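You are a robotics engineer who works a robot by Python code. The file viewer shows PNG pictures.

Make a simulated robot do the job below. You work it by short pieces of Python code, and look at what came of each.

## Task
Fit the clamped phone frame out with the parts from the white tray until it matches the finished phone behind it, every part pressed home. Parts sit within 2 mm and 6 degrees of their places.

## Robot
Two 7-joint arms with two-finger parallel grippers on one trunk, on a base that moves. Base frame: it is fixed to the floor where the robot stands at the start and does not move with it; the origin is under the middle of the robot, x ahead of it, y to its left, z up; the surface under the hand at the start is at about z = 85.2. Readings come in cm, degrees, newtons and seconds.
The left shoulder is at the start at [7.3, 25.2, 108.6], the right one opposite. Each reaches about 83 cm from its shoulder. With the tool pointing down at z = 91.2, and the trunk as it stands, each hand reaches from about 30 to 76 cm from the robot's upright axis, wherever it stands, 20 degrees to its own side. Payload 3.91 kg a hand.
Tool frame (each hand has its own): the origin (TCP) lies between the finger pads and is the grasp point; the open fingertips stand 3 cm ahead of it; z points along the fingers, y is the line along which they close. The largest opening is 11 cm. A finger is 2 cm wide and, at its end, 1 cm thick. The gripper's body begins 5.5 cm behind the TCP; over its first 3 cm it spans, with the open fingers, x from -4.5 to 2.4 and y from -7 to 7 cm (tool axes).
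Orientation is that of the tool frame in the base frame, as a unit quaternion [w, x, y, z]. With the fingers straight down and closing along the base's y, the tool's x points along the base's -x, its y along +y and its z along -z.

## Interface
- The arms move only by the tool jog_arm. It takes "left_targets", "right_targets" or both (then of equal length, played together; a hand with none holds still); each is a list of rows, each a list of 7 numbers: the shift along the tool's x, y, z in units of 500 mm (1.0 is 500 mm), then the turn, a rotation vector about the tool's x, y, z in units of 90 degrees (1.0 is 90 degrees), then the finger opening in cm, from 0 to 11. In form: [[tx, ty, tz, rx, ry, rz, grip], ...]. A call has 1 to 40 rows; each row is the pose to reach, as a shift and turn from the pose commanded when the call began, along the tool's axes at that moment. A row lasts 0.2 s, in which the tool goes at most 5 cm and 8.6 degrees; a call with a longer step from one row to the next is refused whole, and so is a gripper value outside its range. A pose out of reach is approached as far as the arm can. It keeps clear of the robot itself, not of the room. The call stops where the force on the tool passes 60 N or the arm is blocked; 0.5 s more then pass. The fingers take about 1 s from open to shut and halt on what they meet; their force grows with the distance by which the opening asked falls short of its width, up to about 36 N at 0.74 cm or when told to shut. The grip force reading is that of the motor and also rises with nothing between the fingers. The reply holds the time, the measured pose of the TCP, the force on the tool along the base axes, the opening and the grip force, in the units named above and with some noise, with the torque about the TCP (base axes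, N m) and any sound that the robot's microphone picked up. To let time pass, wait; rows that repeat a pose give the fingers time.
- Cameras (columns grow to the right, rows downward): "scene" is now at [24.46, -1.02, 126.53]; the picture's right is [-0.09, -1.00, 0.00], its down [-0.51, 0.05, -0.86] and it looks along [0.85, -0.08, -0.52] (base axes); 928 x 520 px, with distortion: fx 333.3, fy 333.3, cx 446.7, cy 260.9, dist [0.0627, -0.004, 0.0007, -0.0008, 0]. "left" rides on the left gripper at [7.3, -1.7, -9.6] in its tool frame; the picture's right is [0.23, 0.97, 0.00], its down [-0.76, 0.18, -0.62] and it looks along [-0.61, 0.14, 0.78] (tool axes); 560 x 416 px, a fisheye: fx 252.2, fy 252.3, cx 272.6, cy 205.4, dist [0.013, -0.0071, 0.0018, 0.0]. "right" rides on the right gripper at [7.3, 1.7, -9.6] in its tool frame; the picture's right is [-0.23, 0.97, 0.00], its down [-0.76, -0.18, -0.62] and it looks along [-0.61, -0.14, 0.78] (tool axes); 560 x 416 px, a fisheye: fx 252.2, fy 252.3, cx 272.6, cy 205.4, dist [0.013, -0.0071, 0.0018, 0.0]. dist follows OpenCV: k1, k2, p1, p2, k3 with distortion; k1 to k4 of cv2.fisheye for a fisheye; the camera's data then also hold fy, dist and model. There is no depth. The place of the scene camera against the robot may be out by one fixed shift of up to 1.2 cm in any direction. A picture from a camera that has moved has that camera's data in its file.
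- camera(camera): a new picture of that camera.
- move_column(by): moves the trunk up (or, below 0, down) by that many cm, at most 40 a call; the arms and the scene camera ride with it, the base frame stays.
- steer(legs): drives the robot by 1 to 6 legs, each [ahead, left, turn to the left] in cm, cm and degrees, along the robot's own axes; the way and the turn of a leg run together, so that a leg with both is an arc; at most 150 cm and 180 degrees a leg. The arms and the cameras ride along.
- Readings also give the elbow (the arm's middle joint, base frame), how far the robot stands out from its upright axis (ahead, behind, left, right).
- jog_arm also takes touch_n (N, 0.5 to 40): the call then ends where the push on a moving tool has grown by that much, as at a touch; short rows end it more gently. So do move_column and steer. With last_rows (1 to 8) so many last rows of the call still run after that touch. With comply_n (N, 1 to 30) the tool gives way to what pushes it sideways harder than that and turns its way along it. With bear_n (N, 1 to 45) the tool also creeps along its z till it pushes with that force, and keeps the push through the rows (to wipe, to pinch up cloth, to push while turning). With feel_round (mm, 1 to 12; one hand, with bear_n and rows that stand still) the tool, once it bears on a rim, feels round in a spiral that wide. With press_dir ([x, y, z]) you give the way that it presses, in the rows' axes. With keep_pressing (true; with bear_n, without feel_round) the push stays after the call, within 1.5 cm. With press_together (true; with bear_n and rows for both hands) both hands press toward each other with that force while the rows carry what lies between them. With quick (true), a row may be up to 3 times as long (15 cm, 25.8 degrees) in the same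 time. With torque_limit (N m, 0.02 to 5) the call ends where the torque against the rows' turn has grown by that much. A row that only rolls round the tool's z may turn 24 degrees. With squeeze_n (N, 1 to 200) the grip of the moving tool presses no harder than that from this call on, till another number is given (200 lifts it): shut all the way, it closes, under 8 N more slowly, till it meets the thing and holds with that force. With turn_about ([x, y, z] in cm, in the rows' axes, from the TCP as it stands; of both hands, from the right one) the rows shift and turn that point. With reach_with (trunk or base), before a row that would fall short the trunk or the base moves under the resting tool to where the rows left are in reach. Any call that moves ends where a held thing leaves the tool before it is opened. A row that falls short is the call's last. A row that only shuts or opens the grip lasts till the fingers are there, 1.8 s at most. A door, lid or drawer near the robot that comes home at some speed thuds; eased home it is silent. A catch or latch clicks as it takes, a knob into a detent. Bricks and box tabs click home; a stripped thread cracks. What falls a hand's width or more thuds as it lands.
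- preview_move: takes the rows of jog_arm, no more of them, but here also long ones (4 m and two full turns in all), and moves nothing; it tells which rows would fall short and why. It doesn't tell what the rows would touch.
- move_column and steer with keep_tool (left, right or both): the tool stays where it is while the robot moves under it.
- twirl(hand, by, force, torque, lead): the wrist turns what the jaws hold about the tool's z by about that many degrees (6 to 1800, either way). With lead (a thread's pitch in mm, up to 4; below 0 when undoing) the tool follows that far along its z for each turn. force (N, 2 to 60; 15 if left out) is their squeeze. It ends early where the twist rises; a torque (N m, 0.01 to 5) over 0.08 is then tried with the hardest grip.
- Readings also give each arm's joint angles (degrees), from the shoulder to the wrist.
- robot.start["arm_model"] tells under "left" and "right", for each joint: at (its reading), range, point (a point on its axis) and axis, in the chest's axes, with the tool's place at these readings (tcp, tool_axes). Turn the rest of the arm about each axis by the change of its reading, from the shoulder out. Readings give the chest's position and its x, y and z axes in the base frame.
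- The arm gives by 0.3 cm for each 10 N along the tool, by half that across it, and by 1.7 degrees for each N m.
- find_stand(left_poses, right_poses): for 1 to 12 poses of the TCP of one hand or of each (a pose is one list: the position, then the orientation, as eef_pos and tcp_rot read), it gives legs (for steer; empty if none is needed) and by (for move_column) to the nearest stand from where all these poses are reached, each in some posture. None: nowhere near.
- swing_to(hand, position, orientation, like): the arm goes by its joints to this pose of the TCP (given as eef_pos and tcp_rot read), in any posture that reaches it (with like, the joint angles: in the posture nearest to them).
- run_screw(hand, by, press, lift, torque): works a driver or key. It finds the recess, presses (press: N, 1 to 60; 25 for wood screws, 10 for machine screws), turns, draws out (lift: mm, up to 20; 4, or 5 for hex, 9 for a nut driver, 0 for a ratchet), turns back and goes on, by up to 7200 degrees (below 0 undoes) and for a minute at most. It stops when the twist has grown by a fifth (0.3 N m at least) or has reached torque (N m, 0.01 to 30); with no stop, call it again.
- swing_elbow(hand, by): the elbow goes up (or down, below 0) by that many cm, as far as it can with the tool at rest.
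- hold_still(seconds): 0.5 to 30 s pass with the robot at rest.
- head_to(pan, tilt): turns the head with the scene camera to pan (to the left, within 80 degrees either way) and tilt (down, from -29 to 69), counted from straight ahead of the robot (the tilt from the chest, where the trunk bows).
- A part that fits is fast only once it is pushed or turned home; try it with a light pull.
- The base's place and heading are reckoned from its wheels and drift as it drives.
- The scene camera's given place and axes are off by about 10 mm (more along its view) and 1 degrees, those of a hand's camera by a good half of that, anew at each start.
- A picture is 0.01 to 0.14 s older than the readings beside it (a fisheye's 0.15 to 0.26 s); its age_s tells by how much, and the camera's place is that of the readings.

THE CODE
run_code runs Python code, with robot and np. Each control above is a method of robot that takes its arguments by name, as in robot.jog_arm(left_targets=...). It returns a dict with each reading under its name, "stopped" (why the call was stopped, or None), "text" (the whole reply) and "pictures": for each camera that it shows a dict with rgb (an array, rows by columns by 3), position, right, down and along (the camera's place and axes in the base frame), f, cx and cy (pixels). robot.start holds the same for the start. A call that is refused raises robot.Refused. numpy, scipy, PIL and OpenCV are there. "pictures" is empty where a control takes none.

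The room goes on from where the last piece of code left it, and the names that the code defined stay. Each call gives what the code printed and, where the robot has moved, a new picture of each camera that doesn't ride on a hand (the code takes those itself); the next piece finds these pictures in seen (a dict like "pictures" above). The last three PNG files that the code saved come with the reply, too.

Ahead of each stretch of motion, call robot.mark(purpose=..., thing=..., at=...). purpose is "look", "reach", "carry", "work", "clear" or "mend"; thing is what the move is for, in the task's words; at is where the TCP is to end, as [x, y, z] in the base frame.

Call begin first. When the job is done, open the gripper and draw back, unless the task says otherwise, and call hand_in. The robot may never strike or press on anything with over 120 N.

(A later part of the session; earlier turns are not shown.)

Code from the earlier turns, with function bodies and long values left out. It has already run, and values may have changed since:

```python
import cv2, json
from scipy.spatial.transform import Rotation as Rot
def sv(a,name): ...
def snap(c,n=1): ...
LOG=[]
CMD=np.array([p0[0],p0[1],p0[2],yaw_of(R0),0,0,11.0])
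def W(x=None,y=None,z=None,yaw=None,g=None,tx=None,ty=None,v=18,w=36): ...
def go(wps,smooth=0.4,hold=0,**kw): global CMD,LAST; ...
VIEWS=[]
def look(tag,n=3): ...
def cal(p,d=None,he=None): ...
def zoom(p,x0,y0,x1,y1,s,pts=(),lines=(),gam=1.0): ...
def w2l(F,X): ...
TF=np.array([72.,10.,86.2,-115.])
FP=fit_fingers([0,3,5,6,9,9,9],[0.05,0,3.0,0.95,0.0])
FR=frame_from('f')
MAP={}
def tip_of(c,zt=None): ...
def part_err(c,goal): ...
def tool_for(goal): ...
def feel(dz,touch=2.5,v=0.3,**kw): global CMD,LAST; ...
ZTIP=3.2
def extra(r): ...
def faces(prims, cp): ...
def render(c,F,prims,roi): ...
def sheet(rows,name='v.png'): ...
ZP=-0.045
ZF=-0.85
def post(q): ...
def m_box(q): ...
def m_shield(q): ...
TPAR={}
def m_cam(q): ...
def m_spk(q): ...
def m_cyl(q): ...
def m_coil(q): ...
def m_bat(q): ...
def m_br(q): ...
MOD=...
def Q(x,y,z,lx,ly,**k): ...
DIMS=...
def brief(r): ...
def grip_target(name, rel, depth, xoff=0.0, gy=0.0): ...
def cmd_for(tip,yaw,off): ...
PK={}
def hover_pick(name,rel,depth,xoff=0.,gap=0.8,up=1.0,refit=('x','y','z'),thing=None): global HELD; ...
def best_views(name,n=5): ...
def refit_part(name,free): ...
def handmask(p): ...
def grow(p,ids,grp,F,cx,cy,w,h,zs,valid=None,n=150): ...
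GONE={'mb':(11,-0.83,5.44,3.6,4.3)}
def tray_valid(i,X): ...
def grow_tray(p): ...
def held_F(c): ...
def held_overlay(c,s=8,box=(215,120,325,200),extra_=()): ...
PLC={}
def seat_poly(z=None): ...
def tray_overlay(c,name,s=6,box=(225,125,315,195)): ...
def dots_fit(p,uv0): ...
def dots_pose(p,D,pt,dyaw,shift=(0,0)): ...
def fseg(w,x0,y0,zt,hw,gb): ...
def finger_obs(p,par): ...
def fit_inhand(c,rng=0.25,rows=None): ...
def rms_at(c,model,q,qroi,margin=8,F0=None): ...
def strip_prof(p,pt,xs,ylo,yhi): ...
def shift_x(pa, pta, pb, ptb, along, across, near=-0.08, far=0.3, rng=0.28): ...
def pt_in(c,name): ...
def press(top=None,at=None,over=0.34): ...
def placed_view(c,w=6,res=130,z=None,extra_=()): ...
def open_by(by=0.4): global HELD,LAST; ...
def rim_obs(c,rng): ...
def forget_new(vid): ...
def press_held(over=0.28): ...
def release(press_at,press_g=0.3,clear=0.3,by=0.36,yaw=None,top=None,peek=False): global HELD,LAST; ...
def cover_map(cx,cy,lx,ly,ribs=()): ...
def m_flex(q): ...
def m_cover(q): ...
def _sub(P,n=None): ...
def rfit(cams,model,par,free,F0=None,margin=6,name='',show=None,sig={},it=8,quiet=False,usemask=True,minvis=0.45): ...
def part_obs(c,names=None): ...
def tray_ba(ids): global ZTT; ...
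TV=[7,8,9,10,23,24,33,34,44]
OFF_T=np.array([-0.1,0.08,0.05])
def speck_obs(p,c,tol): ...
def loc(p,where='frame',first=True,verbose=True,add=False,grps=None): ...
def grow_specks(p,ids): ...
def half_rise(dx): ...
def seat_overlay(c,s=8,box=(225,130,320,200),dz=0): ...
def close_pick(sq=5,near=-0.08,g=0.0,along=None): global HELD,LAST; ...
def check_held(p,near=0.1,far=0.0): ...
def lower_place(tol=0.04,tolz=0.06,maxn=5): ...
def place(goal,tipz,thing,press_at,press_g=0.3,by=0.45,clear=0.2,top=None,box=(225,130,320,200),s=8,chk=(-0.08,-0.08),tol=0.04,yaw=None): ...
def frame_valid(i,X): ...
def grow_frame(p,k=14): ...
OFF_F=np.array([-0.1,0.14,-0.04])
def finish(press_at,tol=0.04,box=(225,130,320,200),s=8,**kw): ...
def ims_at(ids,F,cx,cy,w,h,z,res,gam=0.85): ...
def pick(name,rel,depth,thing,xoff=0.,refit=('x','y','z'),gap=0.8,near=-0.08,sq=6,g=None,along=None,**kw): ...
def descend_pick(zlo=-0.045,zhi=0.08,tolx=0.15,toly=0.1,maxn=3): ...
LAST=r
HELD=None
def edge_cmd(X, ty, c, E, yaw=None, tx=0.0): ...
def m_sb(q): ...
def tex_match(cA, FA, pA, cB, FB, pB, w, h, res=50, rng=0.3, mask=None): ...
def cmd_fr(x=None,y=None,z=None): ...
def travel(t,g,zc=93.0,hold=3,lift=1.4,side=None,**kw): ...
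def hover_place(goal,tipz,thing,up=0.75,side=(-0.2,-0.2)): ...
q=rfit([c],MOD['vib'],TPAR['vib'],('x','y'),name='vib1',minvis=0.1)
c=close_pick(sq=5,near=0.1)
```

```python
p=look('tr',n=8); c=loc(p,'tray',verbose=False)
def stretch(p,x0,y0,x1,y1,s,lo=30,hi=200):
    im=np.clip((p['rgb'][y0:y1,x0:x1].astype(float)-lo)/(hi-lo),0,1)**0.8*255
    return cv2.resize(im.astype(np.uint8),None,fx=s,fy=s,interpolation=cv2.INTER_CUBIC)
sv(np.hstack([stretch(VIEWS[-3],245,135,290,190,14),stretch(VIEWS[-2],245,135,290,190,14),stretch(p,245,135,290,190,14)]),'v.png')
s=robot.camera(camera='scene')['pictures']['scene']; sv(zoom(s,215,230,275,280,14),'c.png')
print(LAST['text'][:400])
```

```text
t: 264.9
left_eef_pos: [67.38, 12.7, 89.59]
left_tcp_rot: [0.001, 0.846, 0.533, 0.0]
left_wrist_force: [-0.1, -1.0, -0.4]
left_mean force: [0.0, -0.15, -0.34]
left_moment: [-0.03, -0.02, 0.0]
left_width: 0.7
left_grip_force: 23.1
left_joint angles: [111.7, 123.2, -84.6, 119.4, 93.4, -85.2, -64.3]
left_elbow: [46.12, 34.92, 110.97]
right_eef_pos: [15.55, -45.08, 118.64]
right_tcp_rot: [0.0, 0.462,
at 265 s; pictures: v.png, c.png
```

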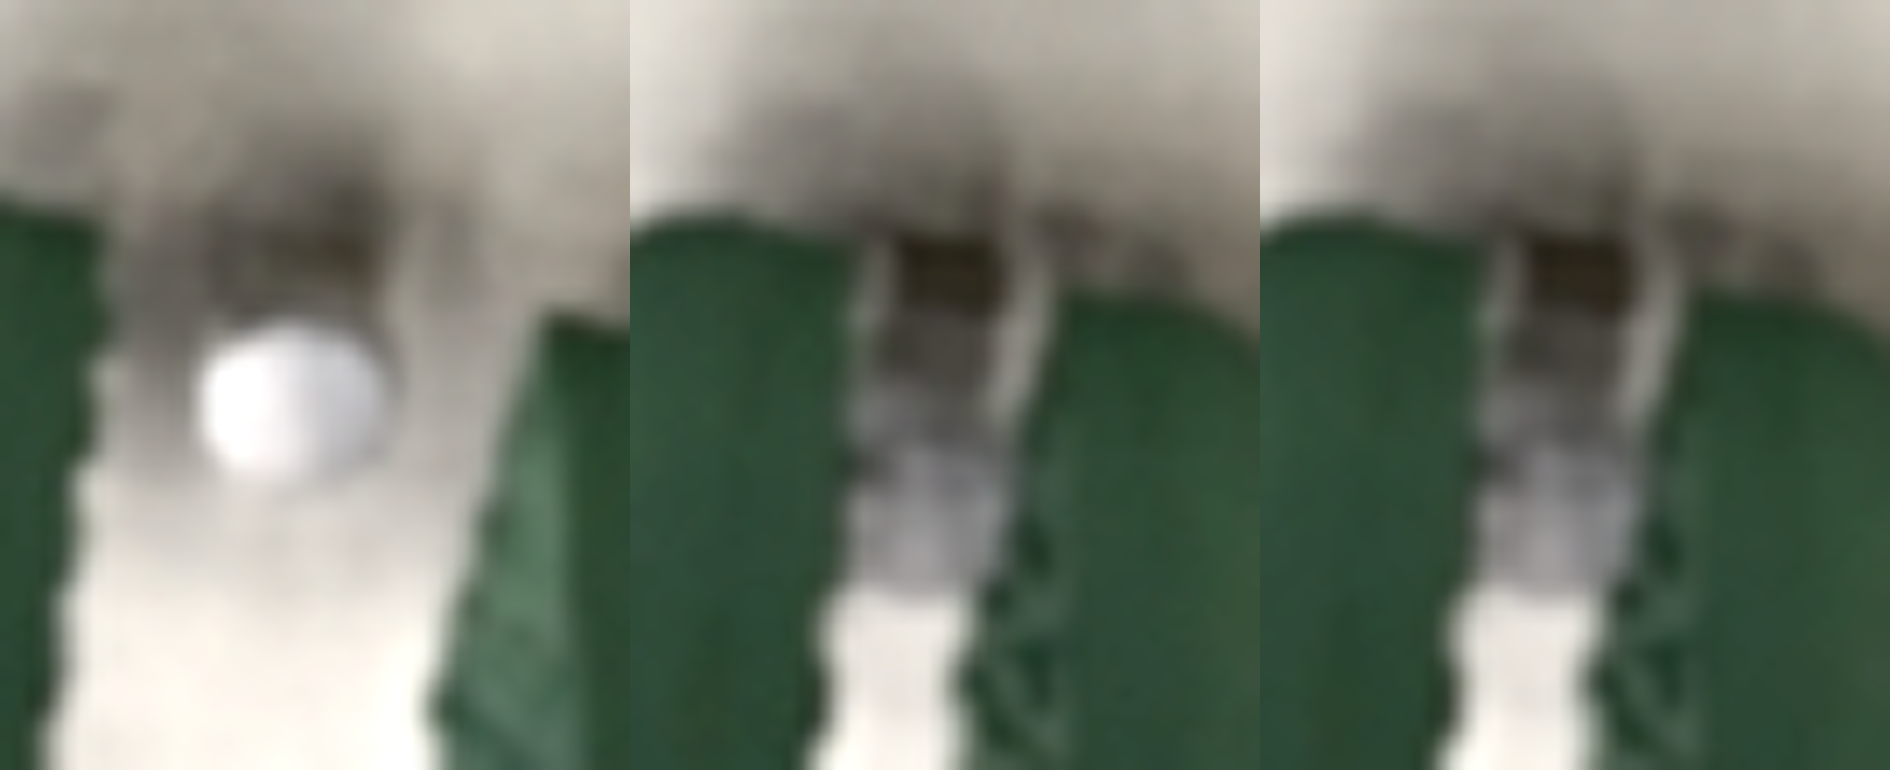

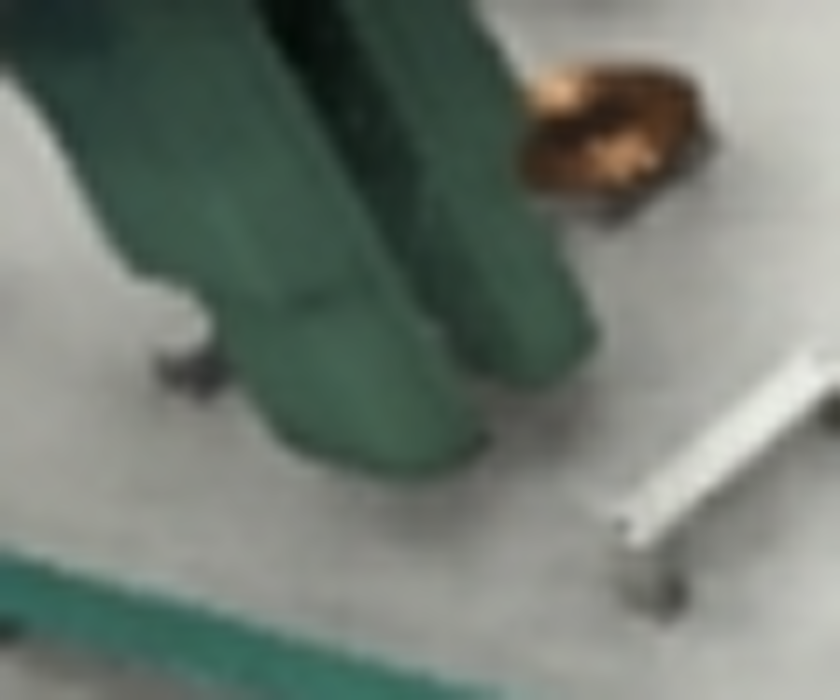

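```python
print([(l['t'],l['left_width'],l['left_grip_force']) for l in LOG if l['left_grip_force']>2 and l['left_width']>0.1][::4])
d=c['Rt'].apply([0.41,0,0]); z0=CMD[2]
robot.mark(purpose="mend",thing="round vibration motor",at=[float(CMD[0]+d[0]),float(CMD[1]+d[1]),float(z0)])
go([W(z=z0+0.18,v=1.5),W(CMD[0]+d[0],CMD[1]+d[1],z0+0.2,v=1.5)],smooth=0.2,hold=3)
p=look('tr',n=5); c=loc(p,'tray',verbose=False); pA=p; print('post centre in tool',pt_in(c,'vib'))
sv(np.hstack([stretch(VIEWS[-2],245,135,290,190,14),stretch(p,245,135,290,190,14)]),'v.png')
```

```text
[(30.7, 3.59, 6.1), (37.7, 3.59, 5.7), (57.0, 2.16, 7.2), (63.1, 2.1, 36.1), (80.1, 1.78, 6.0), (100.3, 0.68, 4.2), (121.0, 1.46, 4.9), (136.3, 1.35, 3.8), (143.9, 1.36, 4.1), (163.7, 1.0, 16.7), (185.0, 0.81, 24.1), (202.6, 0.29, 7.7), (207.4, 0.29, 7.7), (227.1, 0.31, 5.4), (231.9, 0.31, 5.6), (248.9, 3.66, 5.8), (253.7, 3.66, 5.3)]
t 266.2 F [-0.22, 0.01, 0.35] w 0.7 gf 23.5 elb 111 
post centre in tool [0.003 0.044 3.166]
at 266 s; pictures: scene, v.png
```

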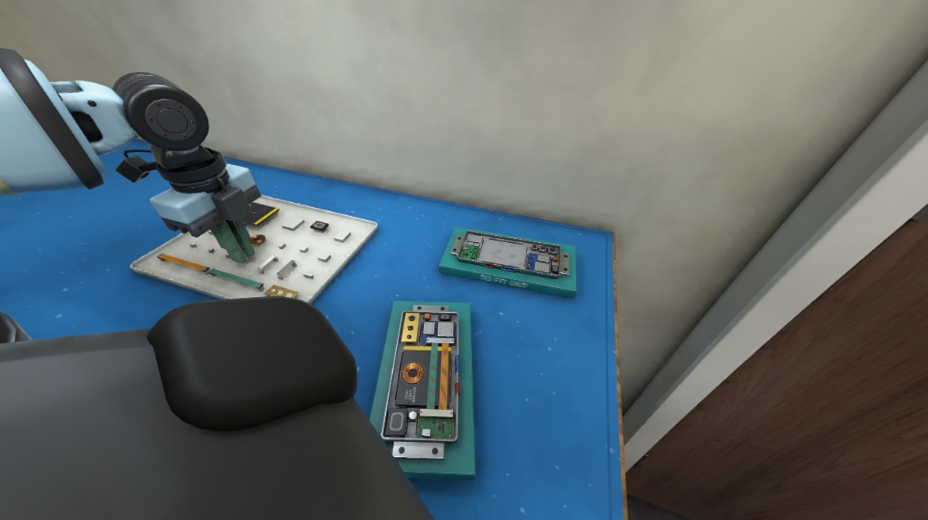

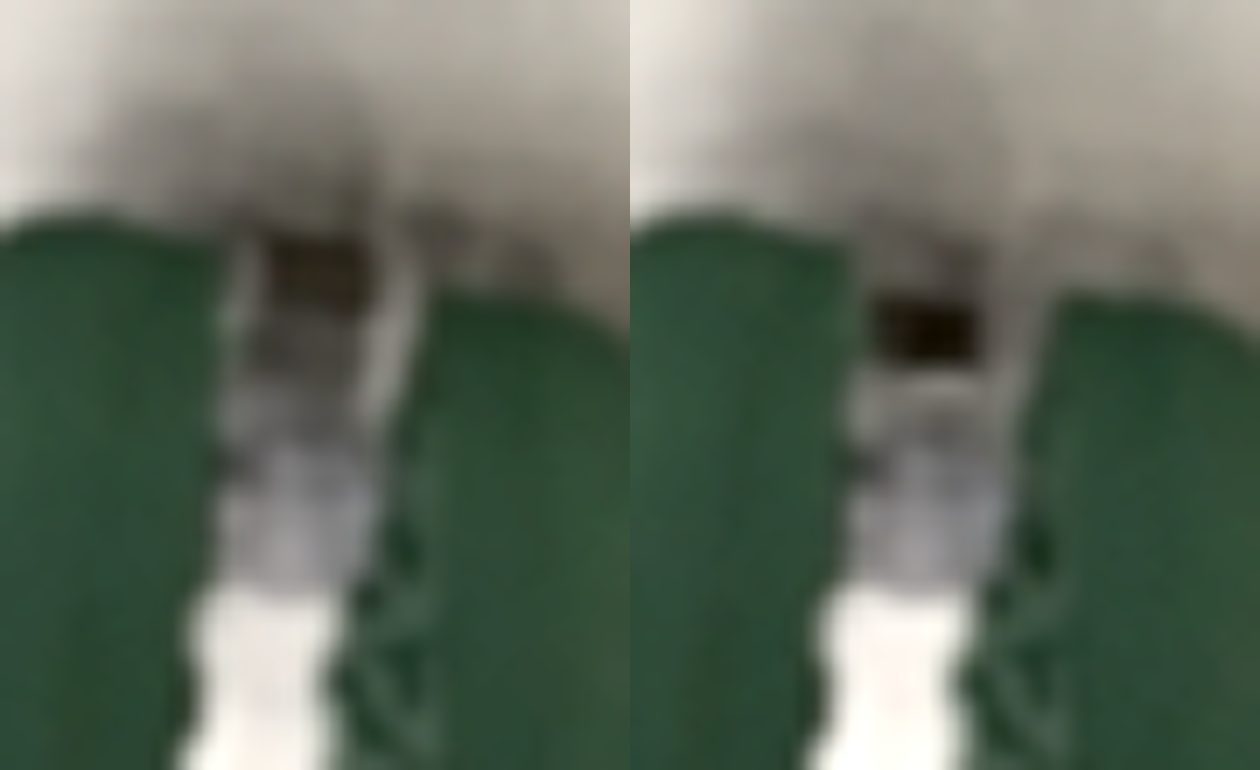

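```python
def sync_cmd(c):
    # after a stop the commanded pose is where the arm stopped: take it from the picture fix
    pass
z0=CMD[2]; r=go([W(z=z0-0.33,v=0.5)],smooth=0.1,hold=3)
p=look('tr',n=5); c=loc(p,'tray',verbose=False); print('post centre in tool',pt_in(c,'vib'),'true-cmd',c['tp']-CMD[:3],r['left_mean force'])
sv(np.hstack([stretch(pA,245,135,290,190,14),stretch(p,245,135,290,190,14)]),'v.png')
```

```text
t 267.7 F [0.25, 0.04, -0.28] w 0.7 gf 22.8 elb 111 
post centre in tool [0.021 0.158 2.864] true-cmd [-0.289  0.033  0.002] [0.25, 0.04, -0.28]
at 268 s; pictures: scene, v.png
```

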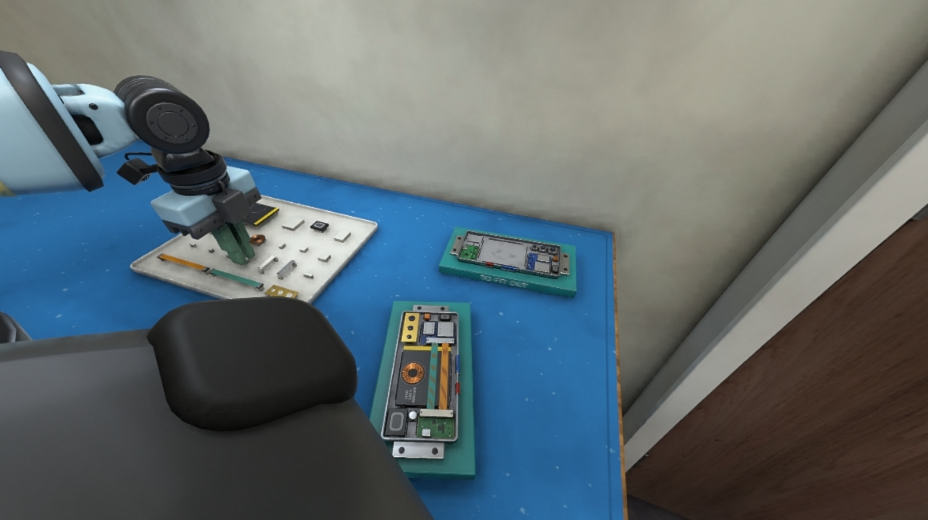

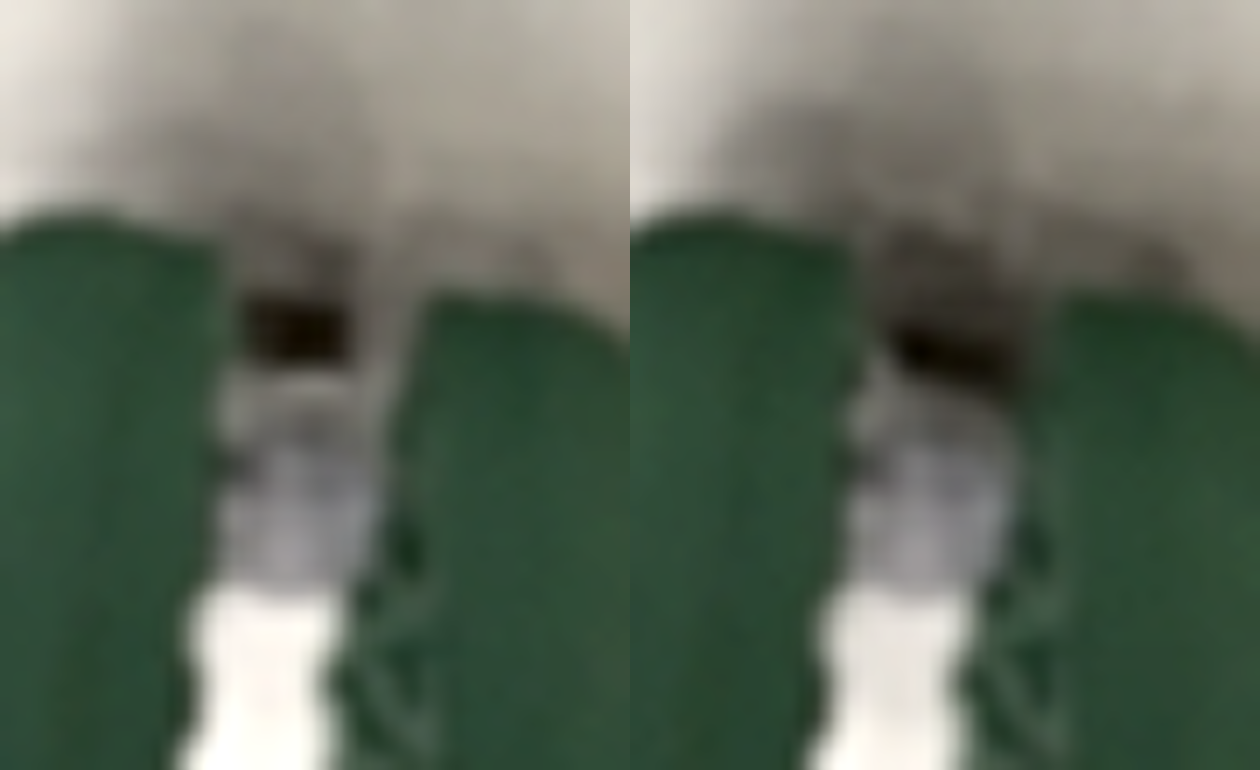

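```python
print(ZF)
d=c['Rt'].apply([0.0,0.125,0]); z0=CMD[2]
r=go([W(CMD[0]+d[0],CMD[1]+d[1],z0+0.02,v=0.8)],smooth=0.1,hold=3)
p=look('tr',n=3); c=loc(p,'tray',verbose=False); pt=pt_in(c,'vib'); print('post centre in tool',pt)
if abs(pt[1]-FP[1])<0.075:
    r=go([W(z=z0-min(0.38,0.006-ZF-0.08),v=0.6)],smooth=0.1,hold=3)
    p=look('tr',n=5); c=loc(p,'tray',verbose=False); print('post centre in tool',pt_in(c,'vib'),'true-cmd',c['tp']-CMD[:3],r['left_mean force'],r['left_moment'])
sv(np.hstack([stretch(pA,245,135,290,190,14),stretch(p,245,135,290,190,14)]),'v.png')
```

```text
-0.85
t 268.8 F [0.38, -0.2, -0.07] w 0.7 gf 23.9 elb 111 
post centre in tool [-0.047 -0.031  2.869]
t 270.3 F [-0.79, 0.26, -0.09] w 0.7 gf 23.3 elb 111 
post centre in tool [ 0.049 -0.025  2.479] true-cmd [-0.248 -0.019 -0.002] [-0.79, 0.26, -0.09] [0.0, 0.0, -0.03]
at 270 s; pictures: scene, v.png
```

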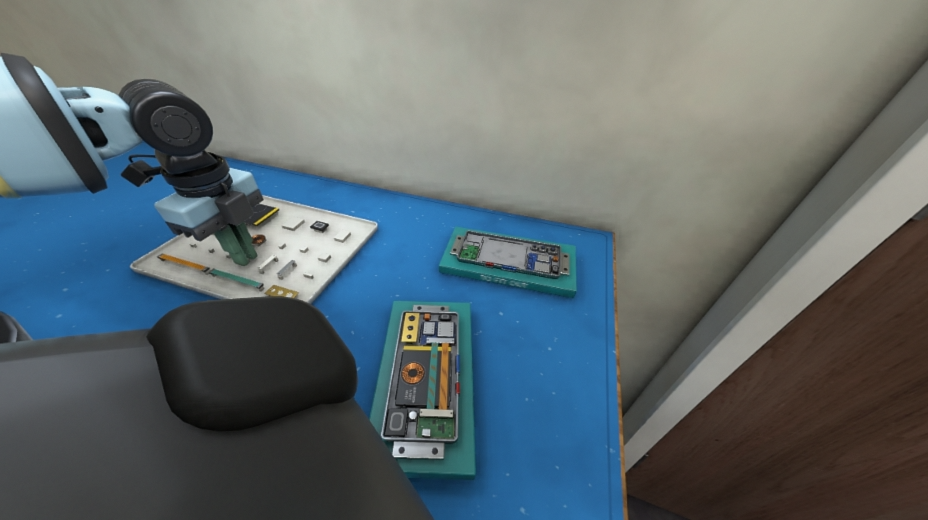

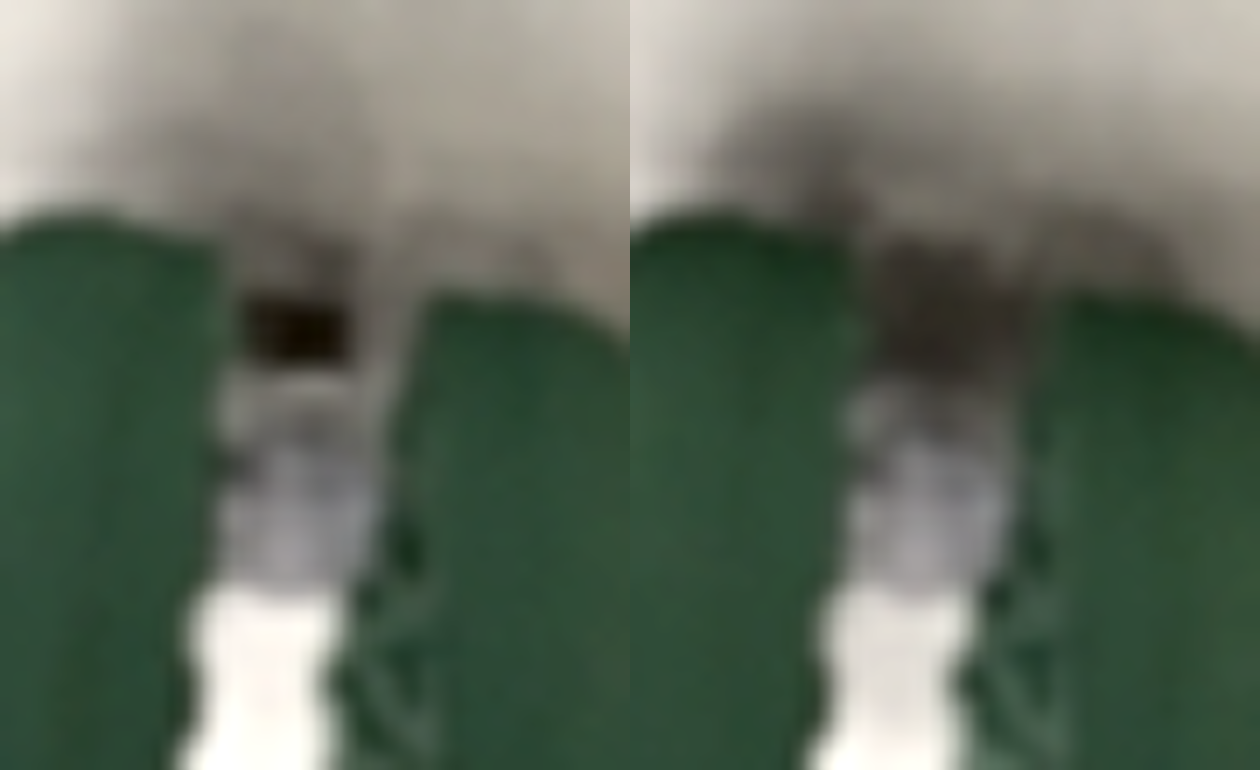

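```python
d=c['Rt'].apply([-0.27,0.0,0]); z0=CMD[2]
r=go([W(CMD[0]+d[0],CMD[1]+d[1],z0,v=1.0),W(z=z0-0.42,v=0.7)],smooth=0.1,hold=3)
p=look('tr',n=5); c=loc(p,'tray',verbose=False); print('post centre in tool',pt_in(c,'vib'),'true-cmd',c['tp']-CMD[:3],r['left_mean force'],r['left_moment'],'tip z',w2l(TF,tip_of(c))[2])
sv(np.hstack([stretch(pA,245,135,290,190,14),stretch(p,245,135,290,190,14)]),'v.png')
```

```text
t 272.0 F [-2.4, 0.95, 4.63] w 0.68 gf 23.8 elb 111 
post centre in tool [ 0.29  -0.03   2.253] true-cmd [-0.231  0.005  0.193] [-2.4, 0.95, 4.63] [0.05, 0.04, -0.03] tip z -0.6045484190594124
at 272 s; pictures: scene, v.png
```

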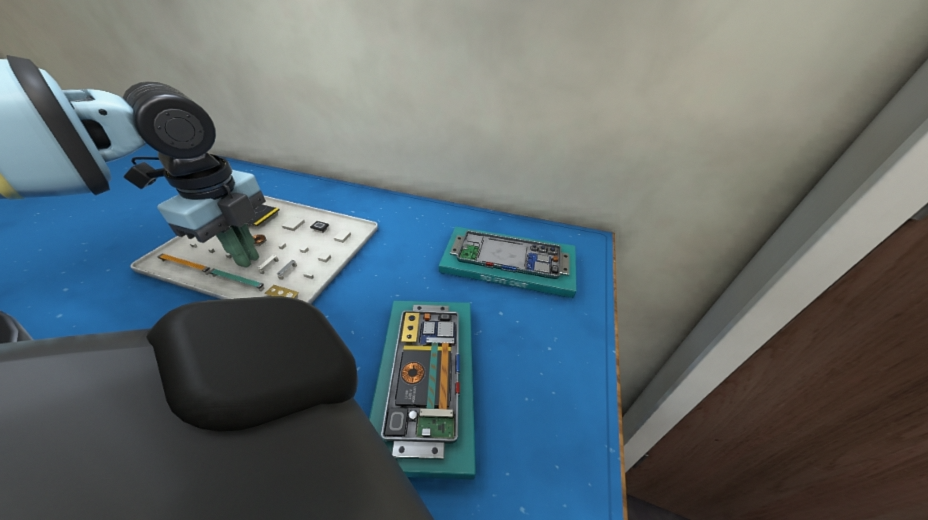

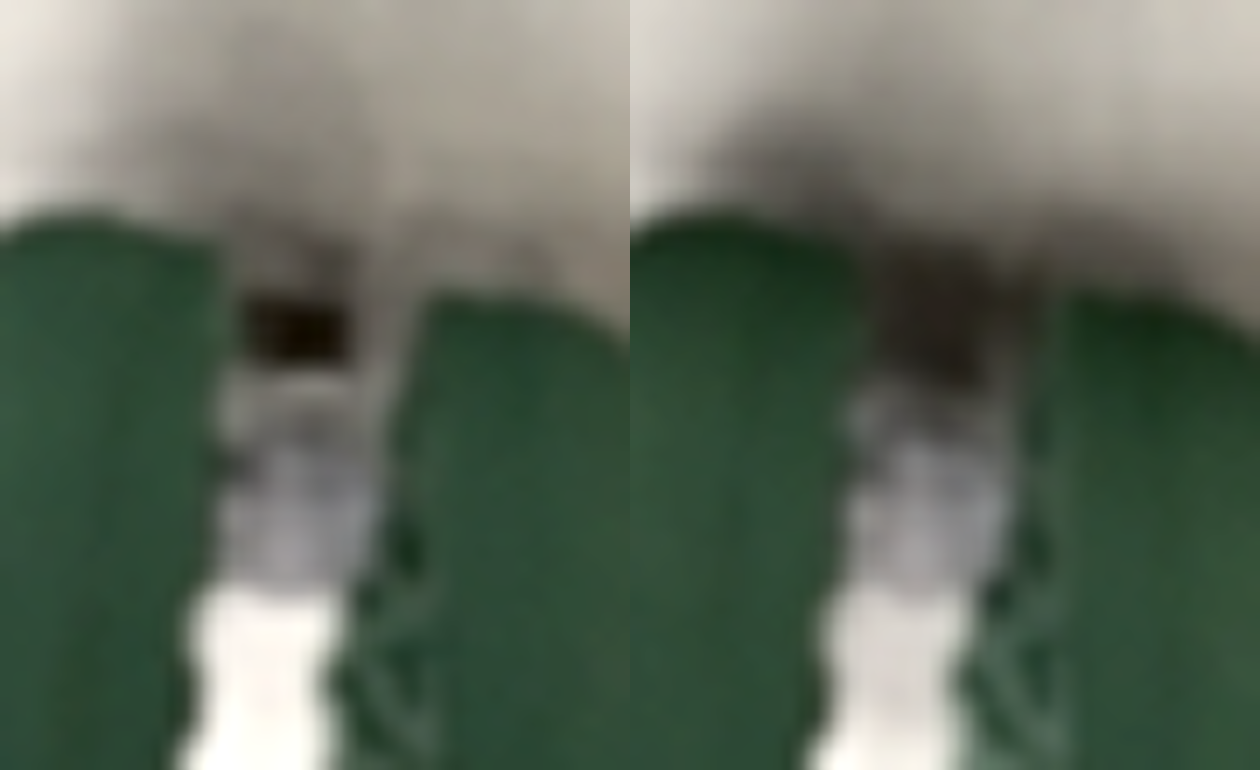

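```python
z0=CMD[2]
r=go([W(z=z0+0.17,v=1.0)],smooth=0.1,hold=1)
r=robot.jog_arm(left_targets=[[0,0,0,0,0,0,1.5]]*2,squeeze_n=200); LAST=r; LOG.append(r); CMD[6]=1.5; brief(r)
d=c['Rt'].apply([0.2,-0.04,0])
r=go([W(CMD[0]+d[0],CMD[1]+d[1],z0+0.193+0.73,v=2)],smooth=0.2,hold=3)
p=look('tr',n=5); c=loc(p,'tray',verbose=False)
q=rfit([c],MOD['vib'],TPAR['vib'],('x','y'),name='vib1',minvis=0.1); print(pt_in(c,'vib'))
sv(np.hstack([tray_overlay(c,'vib',9,(230,125,310,190)),stretch(p,245,130,295,190,10)[:585]]),'v.png')
```

```text
t 272.7 F [-0.5, 0.5, 0.4] w 0.68 gf 23.3 elb 111 
t 273.5 F [-0.28, 0.15, -0.33] w 1.5 gf 0.0 elb 111 
t 274.8 F [-0.09, -0.1, 0.25] w 1.5 gf 0.0 elb 111 
vib1   x -1.056(6) y -5.351(5) rms 4.6 nv 1
[ 0.099 -0.049  2.99 ]
at 275 s; pictures: scene, v.png
```

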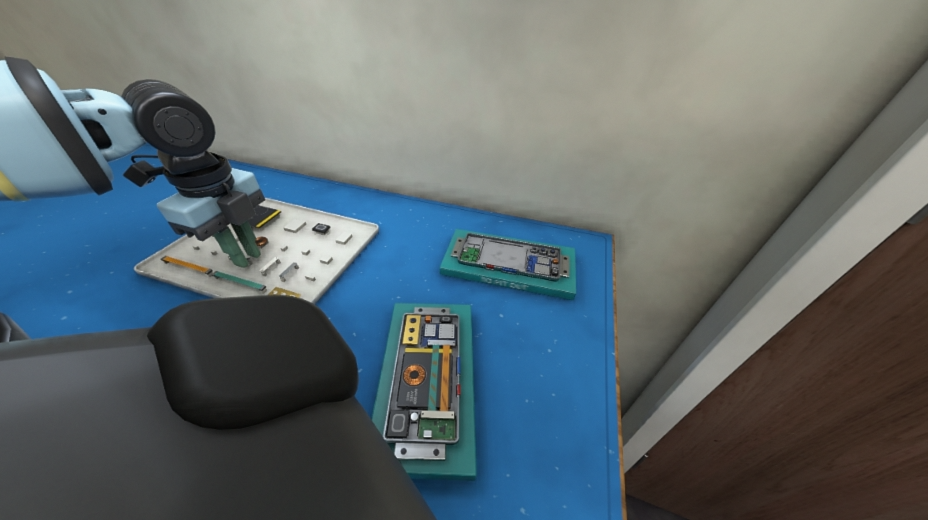

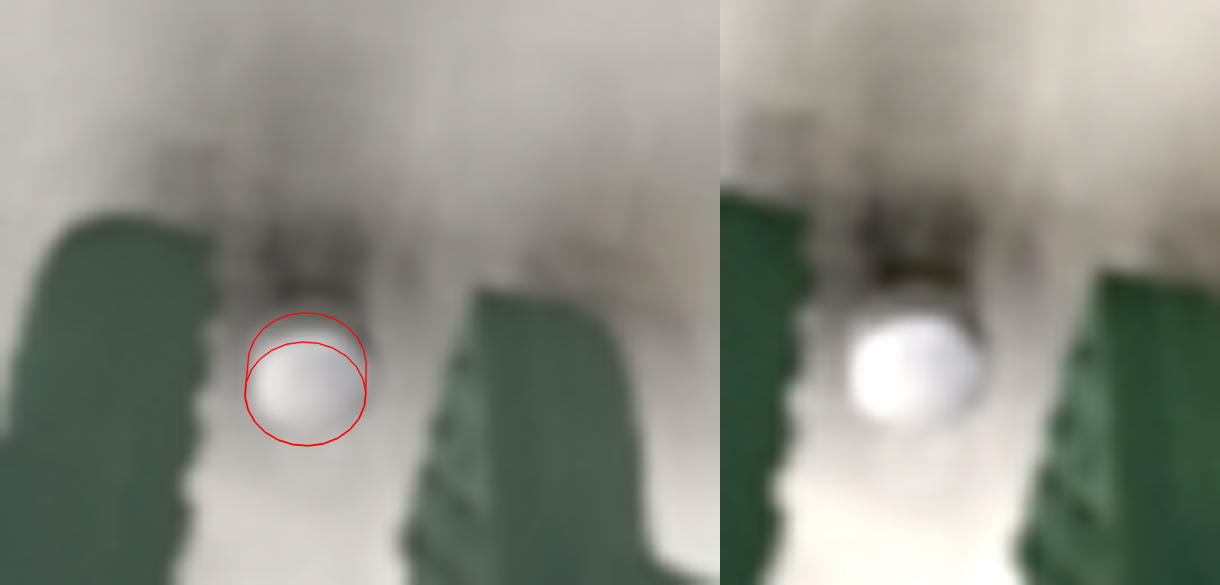

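```python
TPAR['vib'].update(x=q['x'],y=q['y'])
def close_pos(g,near=0.1,along=None,pre=None,sq=200):
    global HELD,LAST
    name=PK['name']; pa=VIEWS[-1]; pta=pt_in(cal(pa),name); PK['skip']=name
    rows=([[0,0,0,0,0,0,float(pre)]] if pre else [])+[[0,0,0,0,0,0,float(g)]]*3
    r=robot.jog_arm(left_targets=rows,squeeze_n=sq); LAST=r; LOG.append(r); CMD[6]=g; brief(r)
    q=TPAR[name]; lx,ly=DIMS[name]
    for k,m in MAP.items():
        d=np.abs(w2l(TF,m['X'])[:2]-[q['x'],q['y']])
        if m['grp']=='tray' and d[0]<lx/2+0.55 and d[1]<ly/2+0.55: m['dead']=True
    p=look('tr'); c=loc(p,'tray',verbose=False); GONE.setdefault(name,(p['id'],q['x'],q['y'],lx,ly))
    ptb=pt_in(c,name); print('pre',pta,'closed',ptb); ptb[2]=min(ptb[2],(ptb[2]+pta[2])/2); ptb[1]=FP[1]
    al,ac=(ly,lx) if abs(PK['rel'])==90 else (lx,ly)
    dx,sc=shift_x(pa,pta,p,ptb,along or al,ac,near=near); print('shift %.2f ncc %.2f'%(dx,sc))
    HELD=dict(name=name,pt=ptb,dyaw=-float(PK['rel']),s=dict(q,lx=lx,ly=ly),view=p['id'],w=r['left_width'],al=al,ac=ac,pre=pa['id'])
    print('depth %.3f'%(ZTIP-ptb[2])); big=max(al,ac)>2.7; box=(200,105,350,220) if big else (228,130,318,195); s=5 if big else 8
    sheet([np.hstack([tray_overlay(cal(pa),name,s,box),held_overlay(c,s,box)])]); PK['skip']=None; return c
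c=close_pos(0.67,pre=1.02); print(HELD['pt'])
```

```text
t 276.7 F [-0.02, -0.03, 0.17] w 1.15 gf 0.0 elb 111 
pre [ 0.201 -0.021  2.989] closed [ 0.195 -0.015  2.975]
shift -0.28 ncc 0.55
depth 0.225
[0.195 0.018 2.975]
at 277 s; pictures: scene, v.png
```

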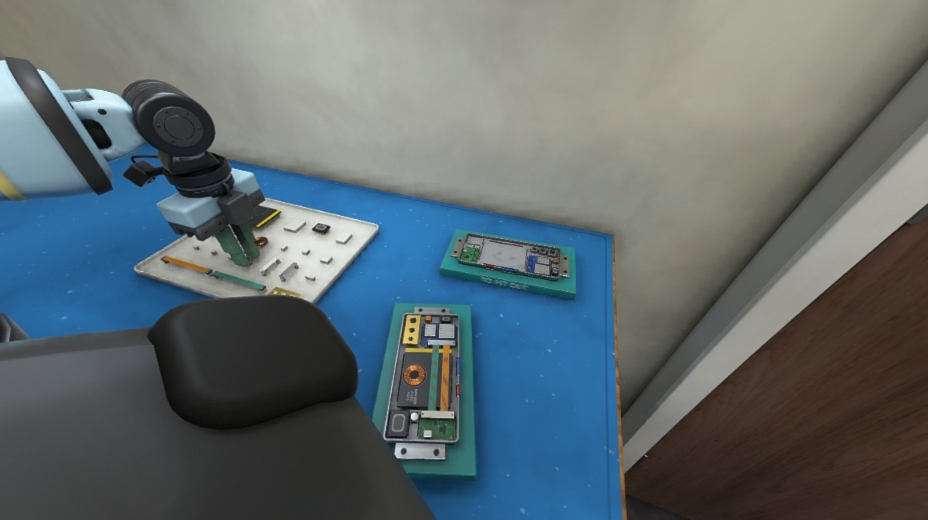

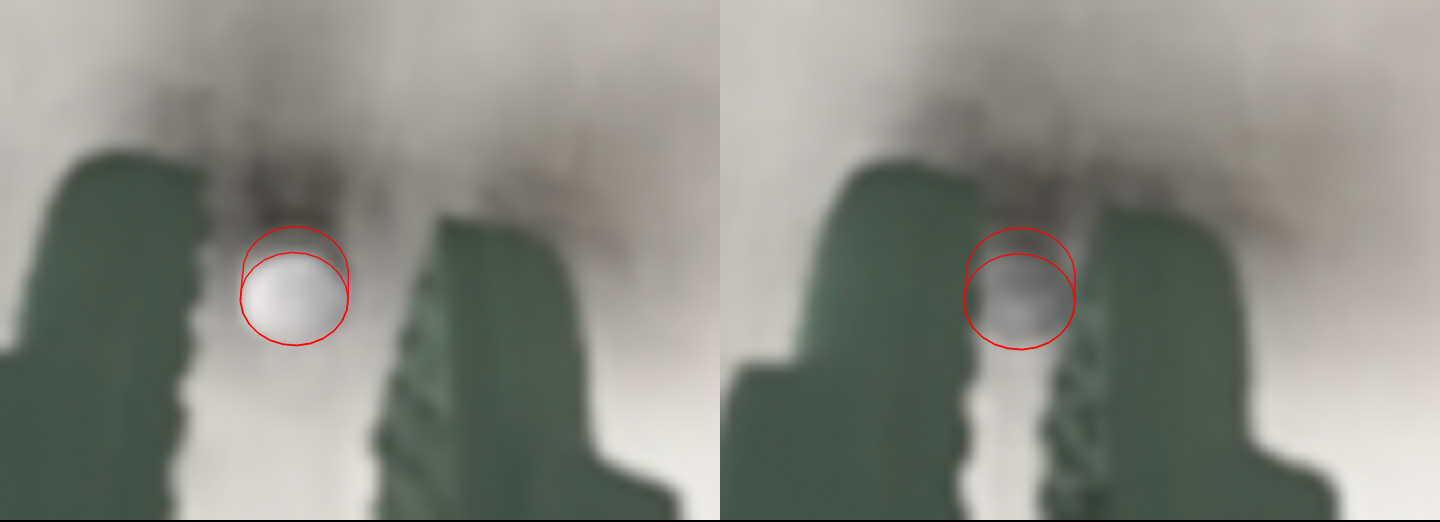

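```python
r=robot.camera(camera='left'); print(r['text'][:420]); print([k for k in r])
p=look('tr',n=6); c=loc(p,'tray',verbose=False); sv(np.hstack([held_overlay(c,9,(230,125,310,190)),stretch(p,245,130,295,190,10)[:585]]),'v.png')
```

```text
taken
['stopped', 'text', 'taken', 'pictures']
at 277 s; pictures: v.png
```

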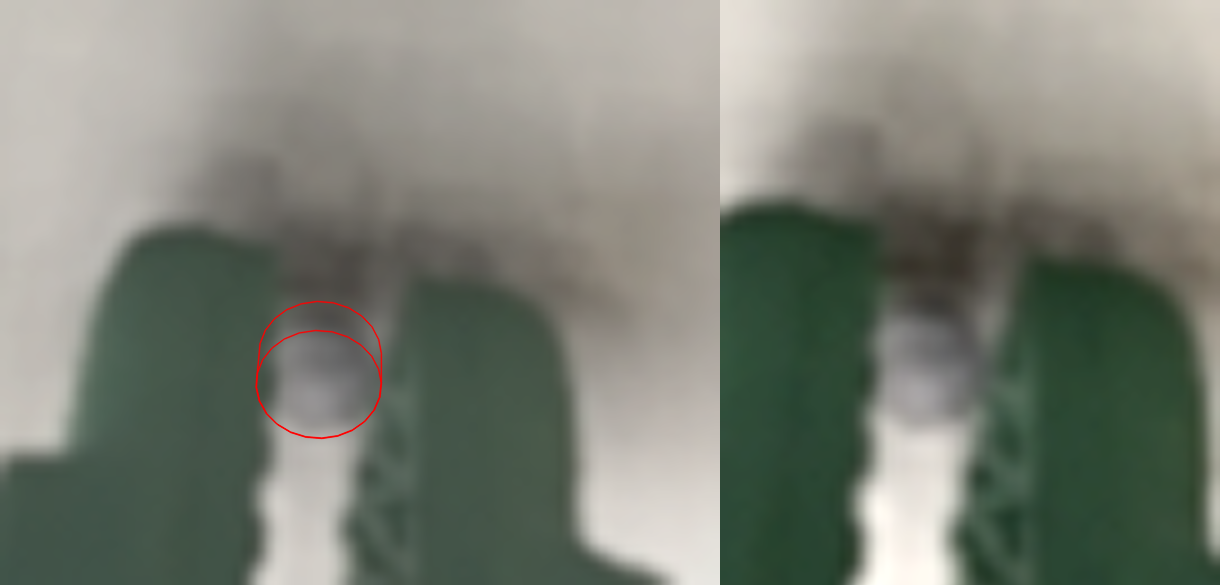

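```python
r=robot.hold_still(seconds=0.5); LAST=r; brief(r)
p=look('tr',n=6); c=loc(p,'tray',verbose=False); HELD['view']=p['id']; HELD['w']=r['left_width']
xs=np.arange(-0.8,0.8,0.05)
for v,pt in ((VIEWS[HELD['pre']],pt_in(cal(VIEWS[HELD['pre']]),'vib')),(p,HELD['pt'])):
    print(strip_prof(v,pt,xs,-0.12,0.15).mean(1).round().astype(int))
print(xs.round(2))
```

```text
t 277.2 F [-0.06, 0.13, -0.22] w 0.66 gf 26.7 elb 111 
[183 181 180 178 176 175 174 172 172 176 182 187 190 191 191 189 186 183 180 178 177 175 164 141 110  88  79  71  62  55  56  60]
[177 174 170 167 165 165 164 162 158 152 144 138 136 135 134 132 129 123 115 108 105 103 101  95  84  73  66  64  63  62  60  59]
[-0.8  -0.75 -0.7  -0.65 -0.6  -0.55 -0.5  -0.45 -0.4  -0.35 -0.3  -0.25 -0.2  -0.15 -0.1  -0.05  0.    0.05  0.1   0.15  0.2   0.25  0.3   0.35  0.4   0.45  0.5   0.55  0.6   0.65  0.7   0.75]
at 277 s; pictures: scene
```

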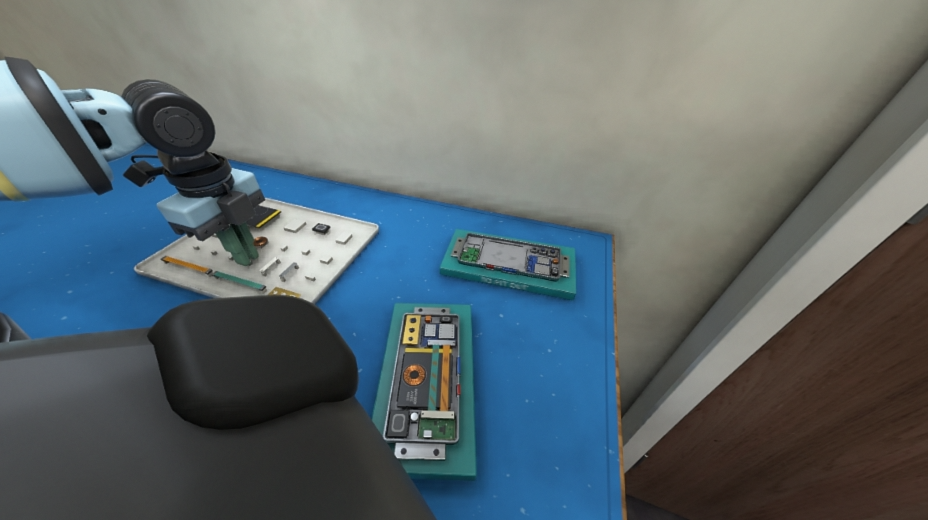

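```python
HELD['pt'][0]+=0.015; PLC['stage']=0.02
c=hover_place([-5.622,0.86,0.22,0.0],0.11,'round vibration motor'); dx,sc=check_held(VIEWS[-1],0.05,0.0)
box=(230,120,320,195); a=held_overlay(c,9,box,extra_=[seat_poly(-0.1)])
print(strip_prof(VIEWS[-1],HELD['pt'],xs,-0.12,0.15).mean(1).round().astype(int))
sv(a,'v.png')
```

```text
t 281.1 F [0.05, 0.03, -0.2] w 0.71 gf 0.0 elb 107 
release top z 0.33, drop 0.11
loc v152 frame 5/6 mat 13/15 marks [0.3 0.7] lines 23 (0.14) pts 0.16 sd 0.009 true-cmd [-0.11  0.   -0.06] [ 0.22 -0.12  0.25]
part at [-5.703  0.697  1.061  0.251] err [ 0.081  0.163 -0.726 -0.251] tip z 0.836 tilt [-0.037  0.247]
in-hand check: shift -0.06 ncc 0.47 w 0.71
[141 140 138 137 133 128 121 111  94  69  50  50  64  74  74  64  47  31  27  38  51  59  61  60  57  56  56  55  55  55  53  52]
at 281 s; pictures: scene, v.png
```

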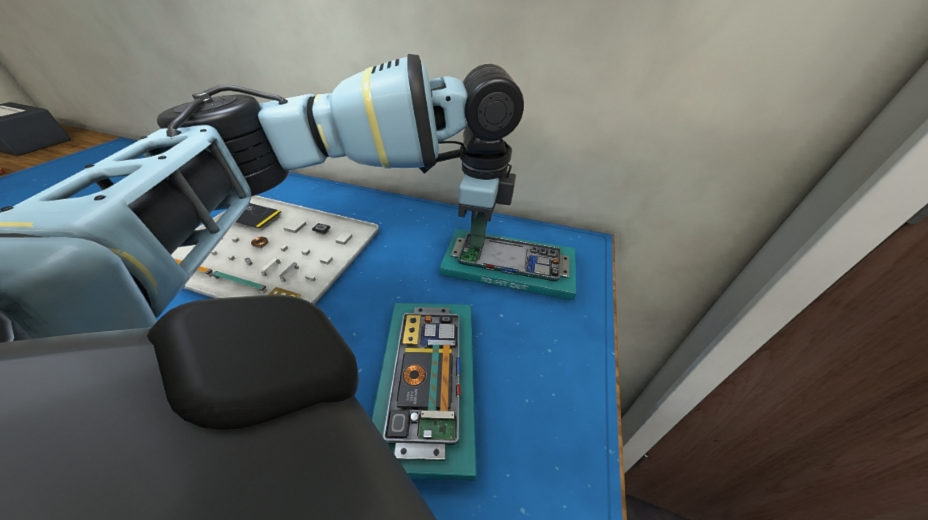

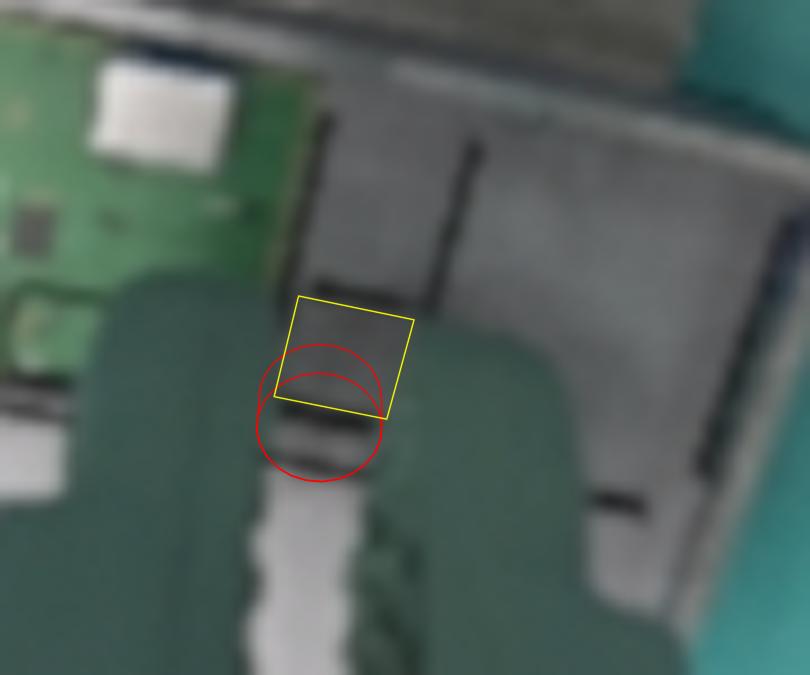

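```python
print(LAST['text'][-300:]); print([ (l['t'],l.get('heard')) for l in LOG[-4:]])
s,_=snap('scene',6)
sv(zoom(s,170,200,390,310,6),'c.png'); sv(zoom(s,225,240,285,285,16),'v.png')
```

```text
z of: [150.0, -190.0]
trunk travel left (down, up): [-35.0, 16.4]
robot x, y, heading: [5.84, -3.55, -54.9]
stands out: [58.4, 30.6, 60.1, 49.4]
chest position: [9.02, -7.74, 109.7]
chest axes: [[0.4925, -0.7044, -0.5112], [0.8196, 0.573, 0.0], [0.2929, -0.419, 0.8595]]
head pan, tilt: [50.0, 42.0]
[(273.5, None), (274.8, None), (276.7, None), (281.1, None)]
at 281 s; pictures: c.png, v.png
```

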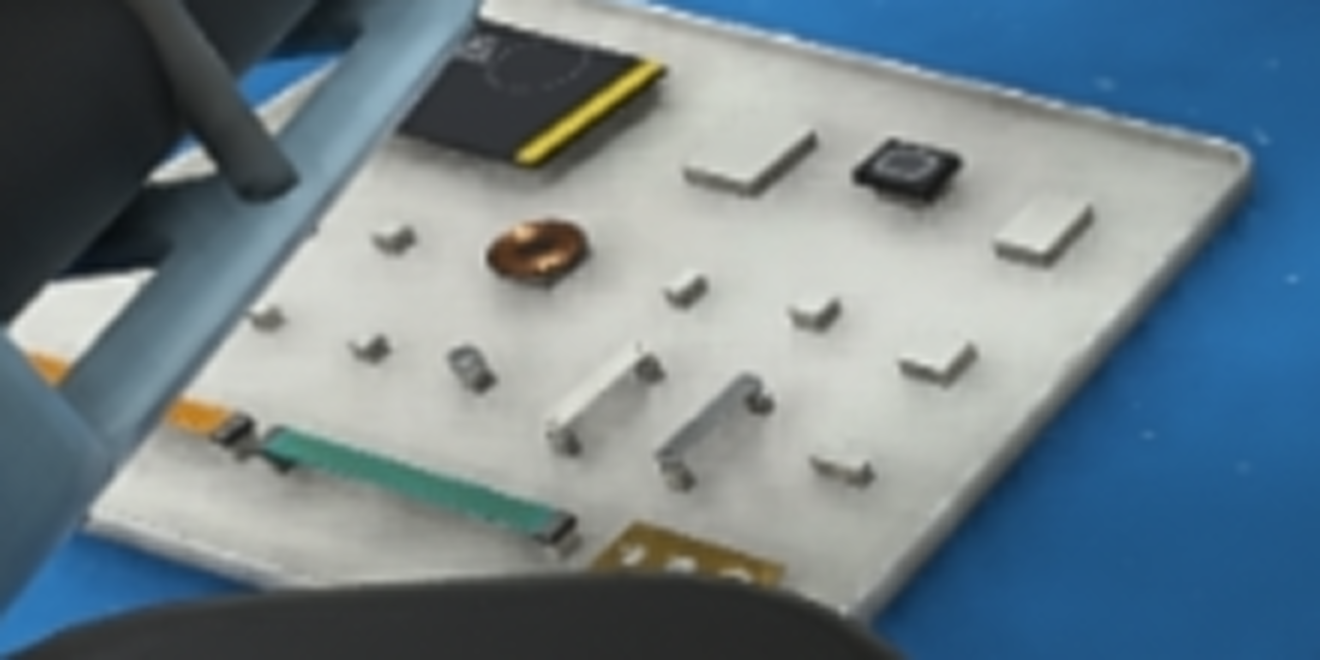

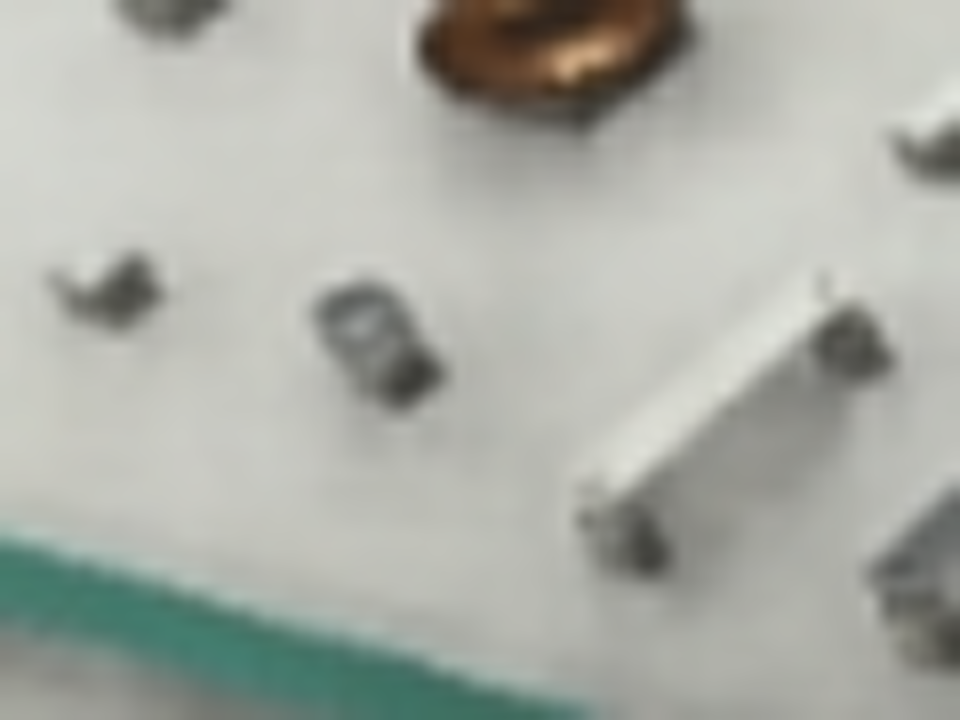

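```python
HELD=None
def hover_pick(name,rel,depth,xoff=0.0,gap=0.8,up=1.0,refit=('x','y','z'),thing=None,purpose='reach'):
    global HELD
    HELD=None; width=DIMS[name][0 if abs(rel)==90 else 1]
    PK.update(name=name,rel=rel,depth=depth,xoff=xoff,width=width,thing=thing,rows=[])
    tip,yaw=grip_target(name,rel,depth,xoff); t=cmd_for(tip,yaw,OFF_T)
    robot.mark(purpose=purpose,thing=thing,at=[float(v) for v in t[:3]])
    t[2]+=depth+up; travel(t,width+gap,squeeze_n=200)
    p=look('tr'); c=loc(p,'tray',add=True); TV.append(p['id'])
    if refit: refit_part(name,refit)
    return c
PK['skip']=None
c=hover_pick('vib',0,0.3,xoff=0.1,thing='round vibration motor',gap=0.8,refit=(),purpose='mend')
q=rfit([c],MOD['vib'],TPAR['vib'],('x','y'),name='vib1',minvis=0.1,show=PK['rows'])
sheet([tray_overlay(c,'vib',9,(225,115,325,195))]+PK['rows'])
```

```text
t 284.8 F [-0.06, -0.27, -0.43] w 1.51 gf 0.1 elb 111 
loc v153 tray 24/34 matT 11/12 marks [0.3 0.3] lines 11 (0.07) pts 0.20 sd 0.006 true-cmd [-0.22  0.07  0.02] [0.12 0.09 0.07]
vib1   x -1.125(8) y -5.320(9) rms 5.4 nv 1
at 285 s; pictures: scene, v.png
```

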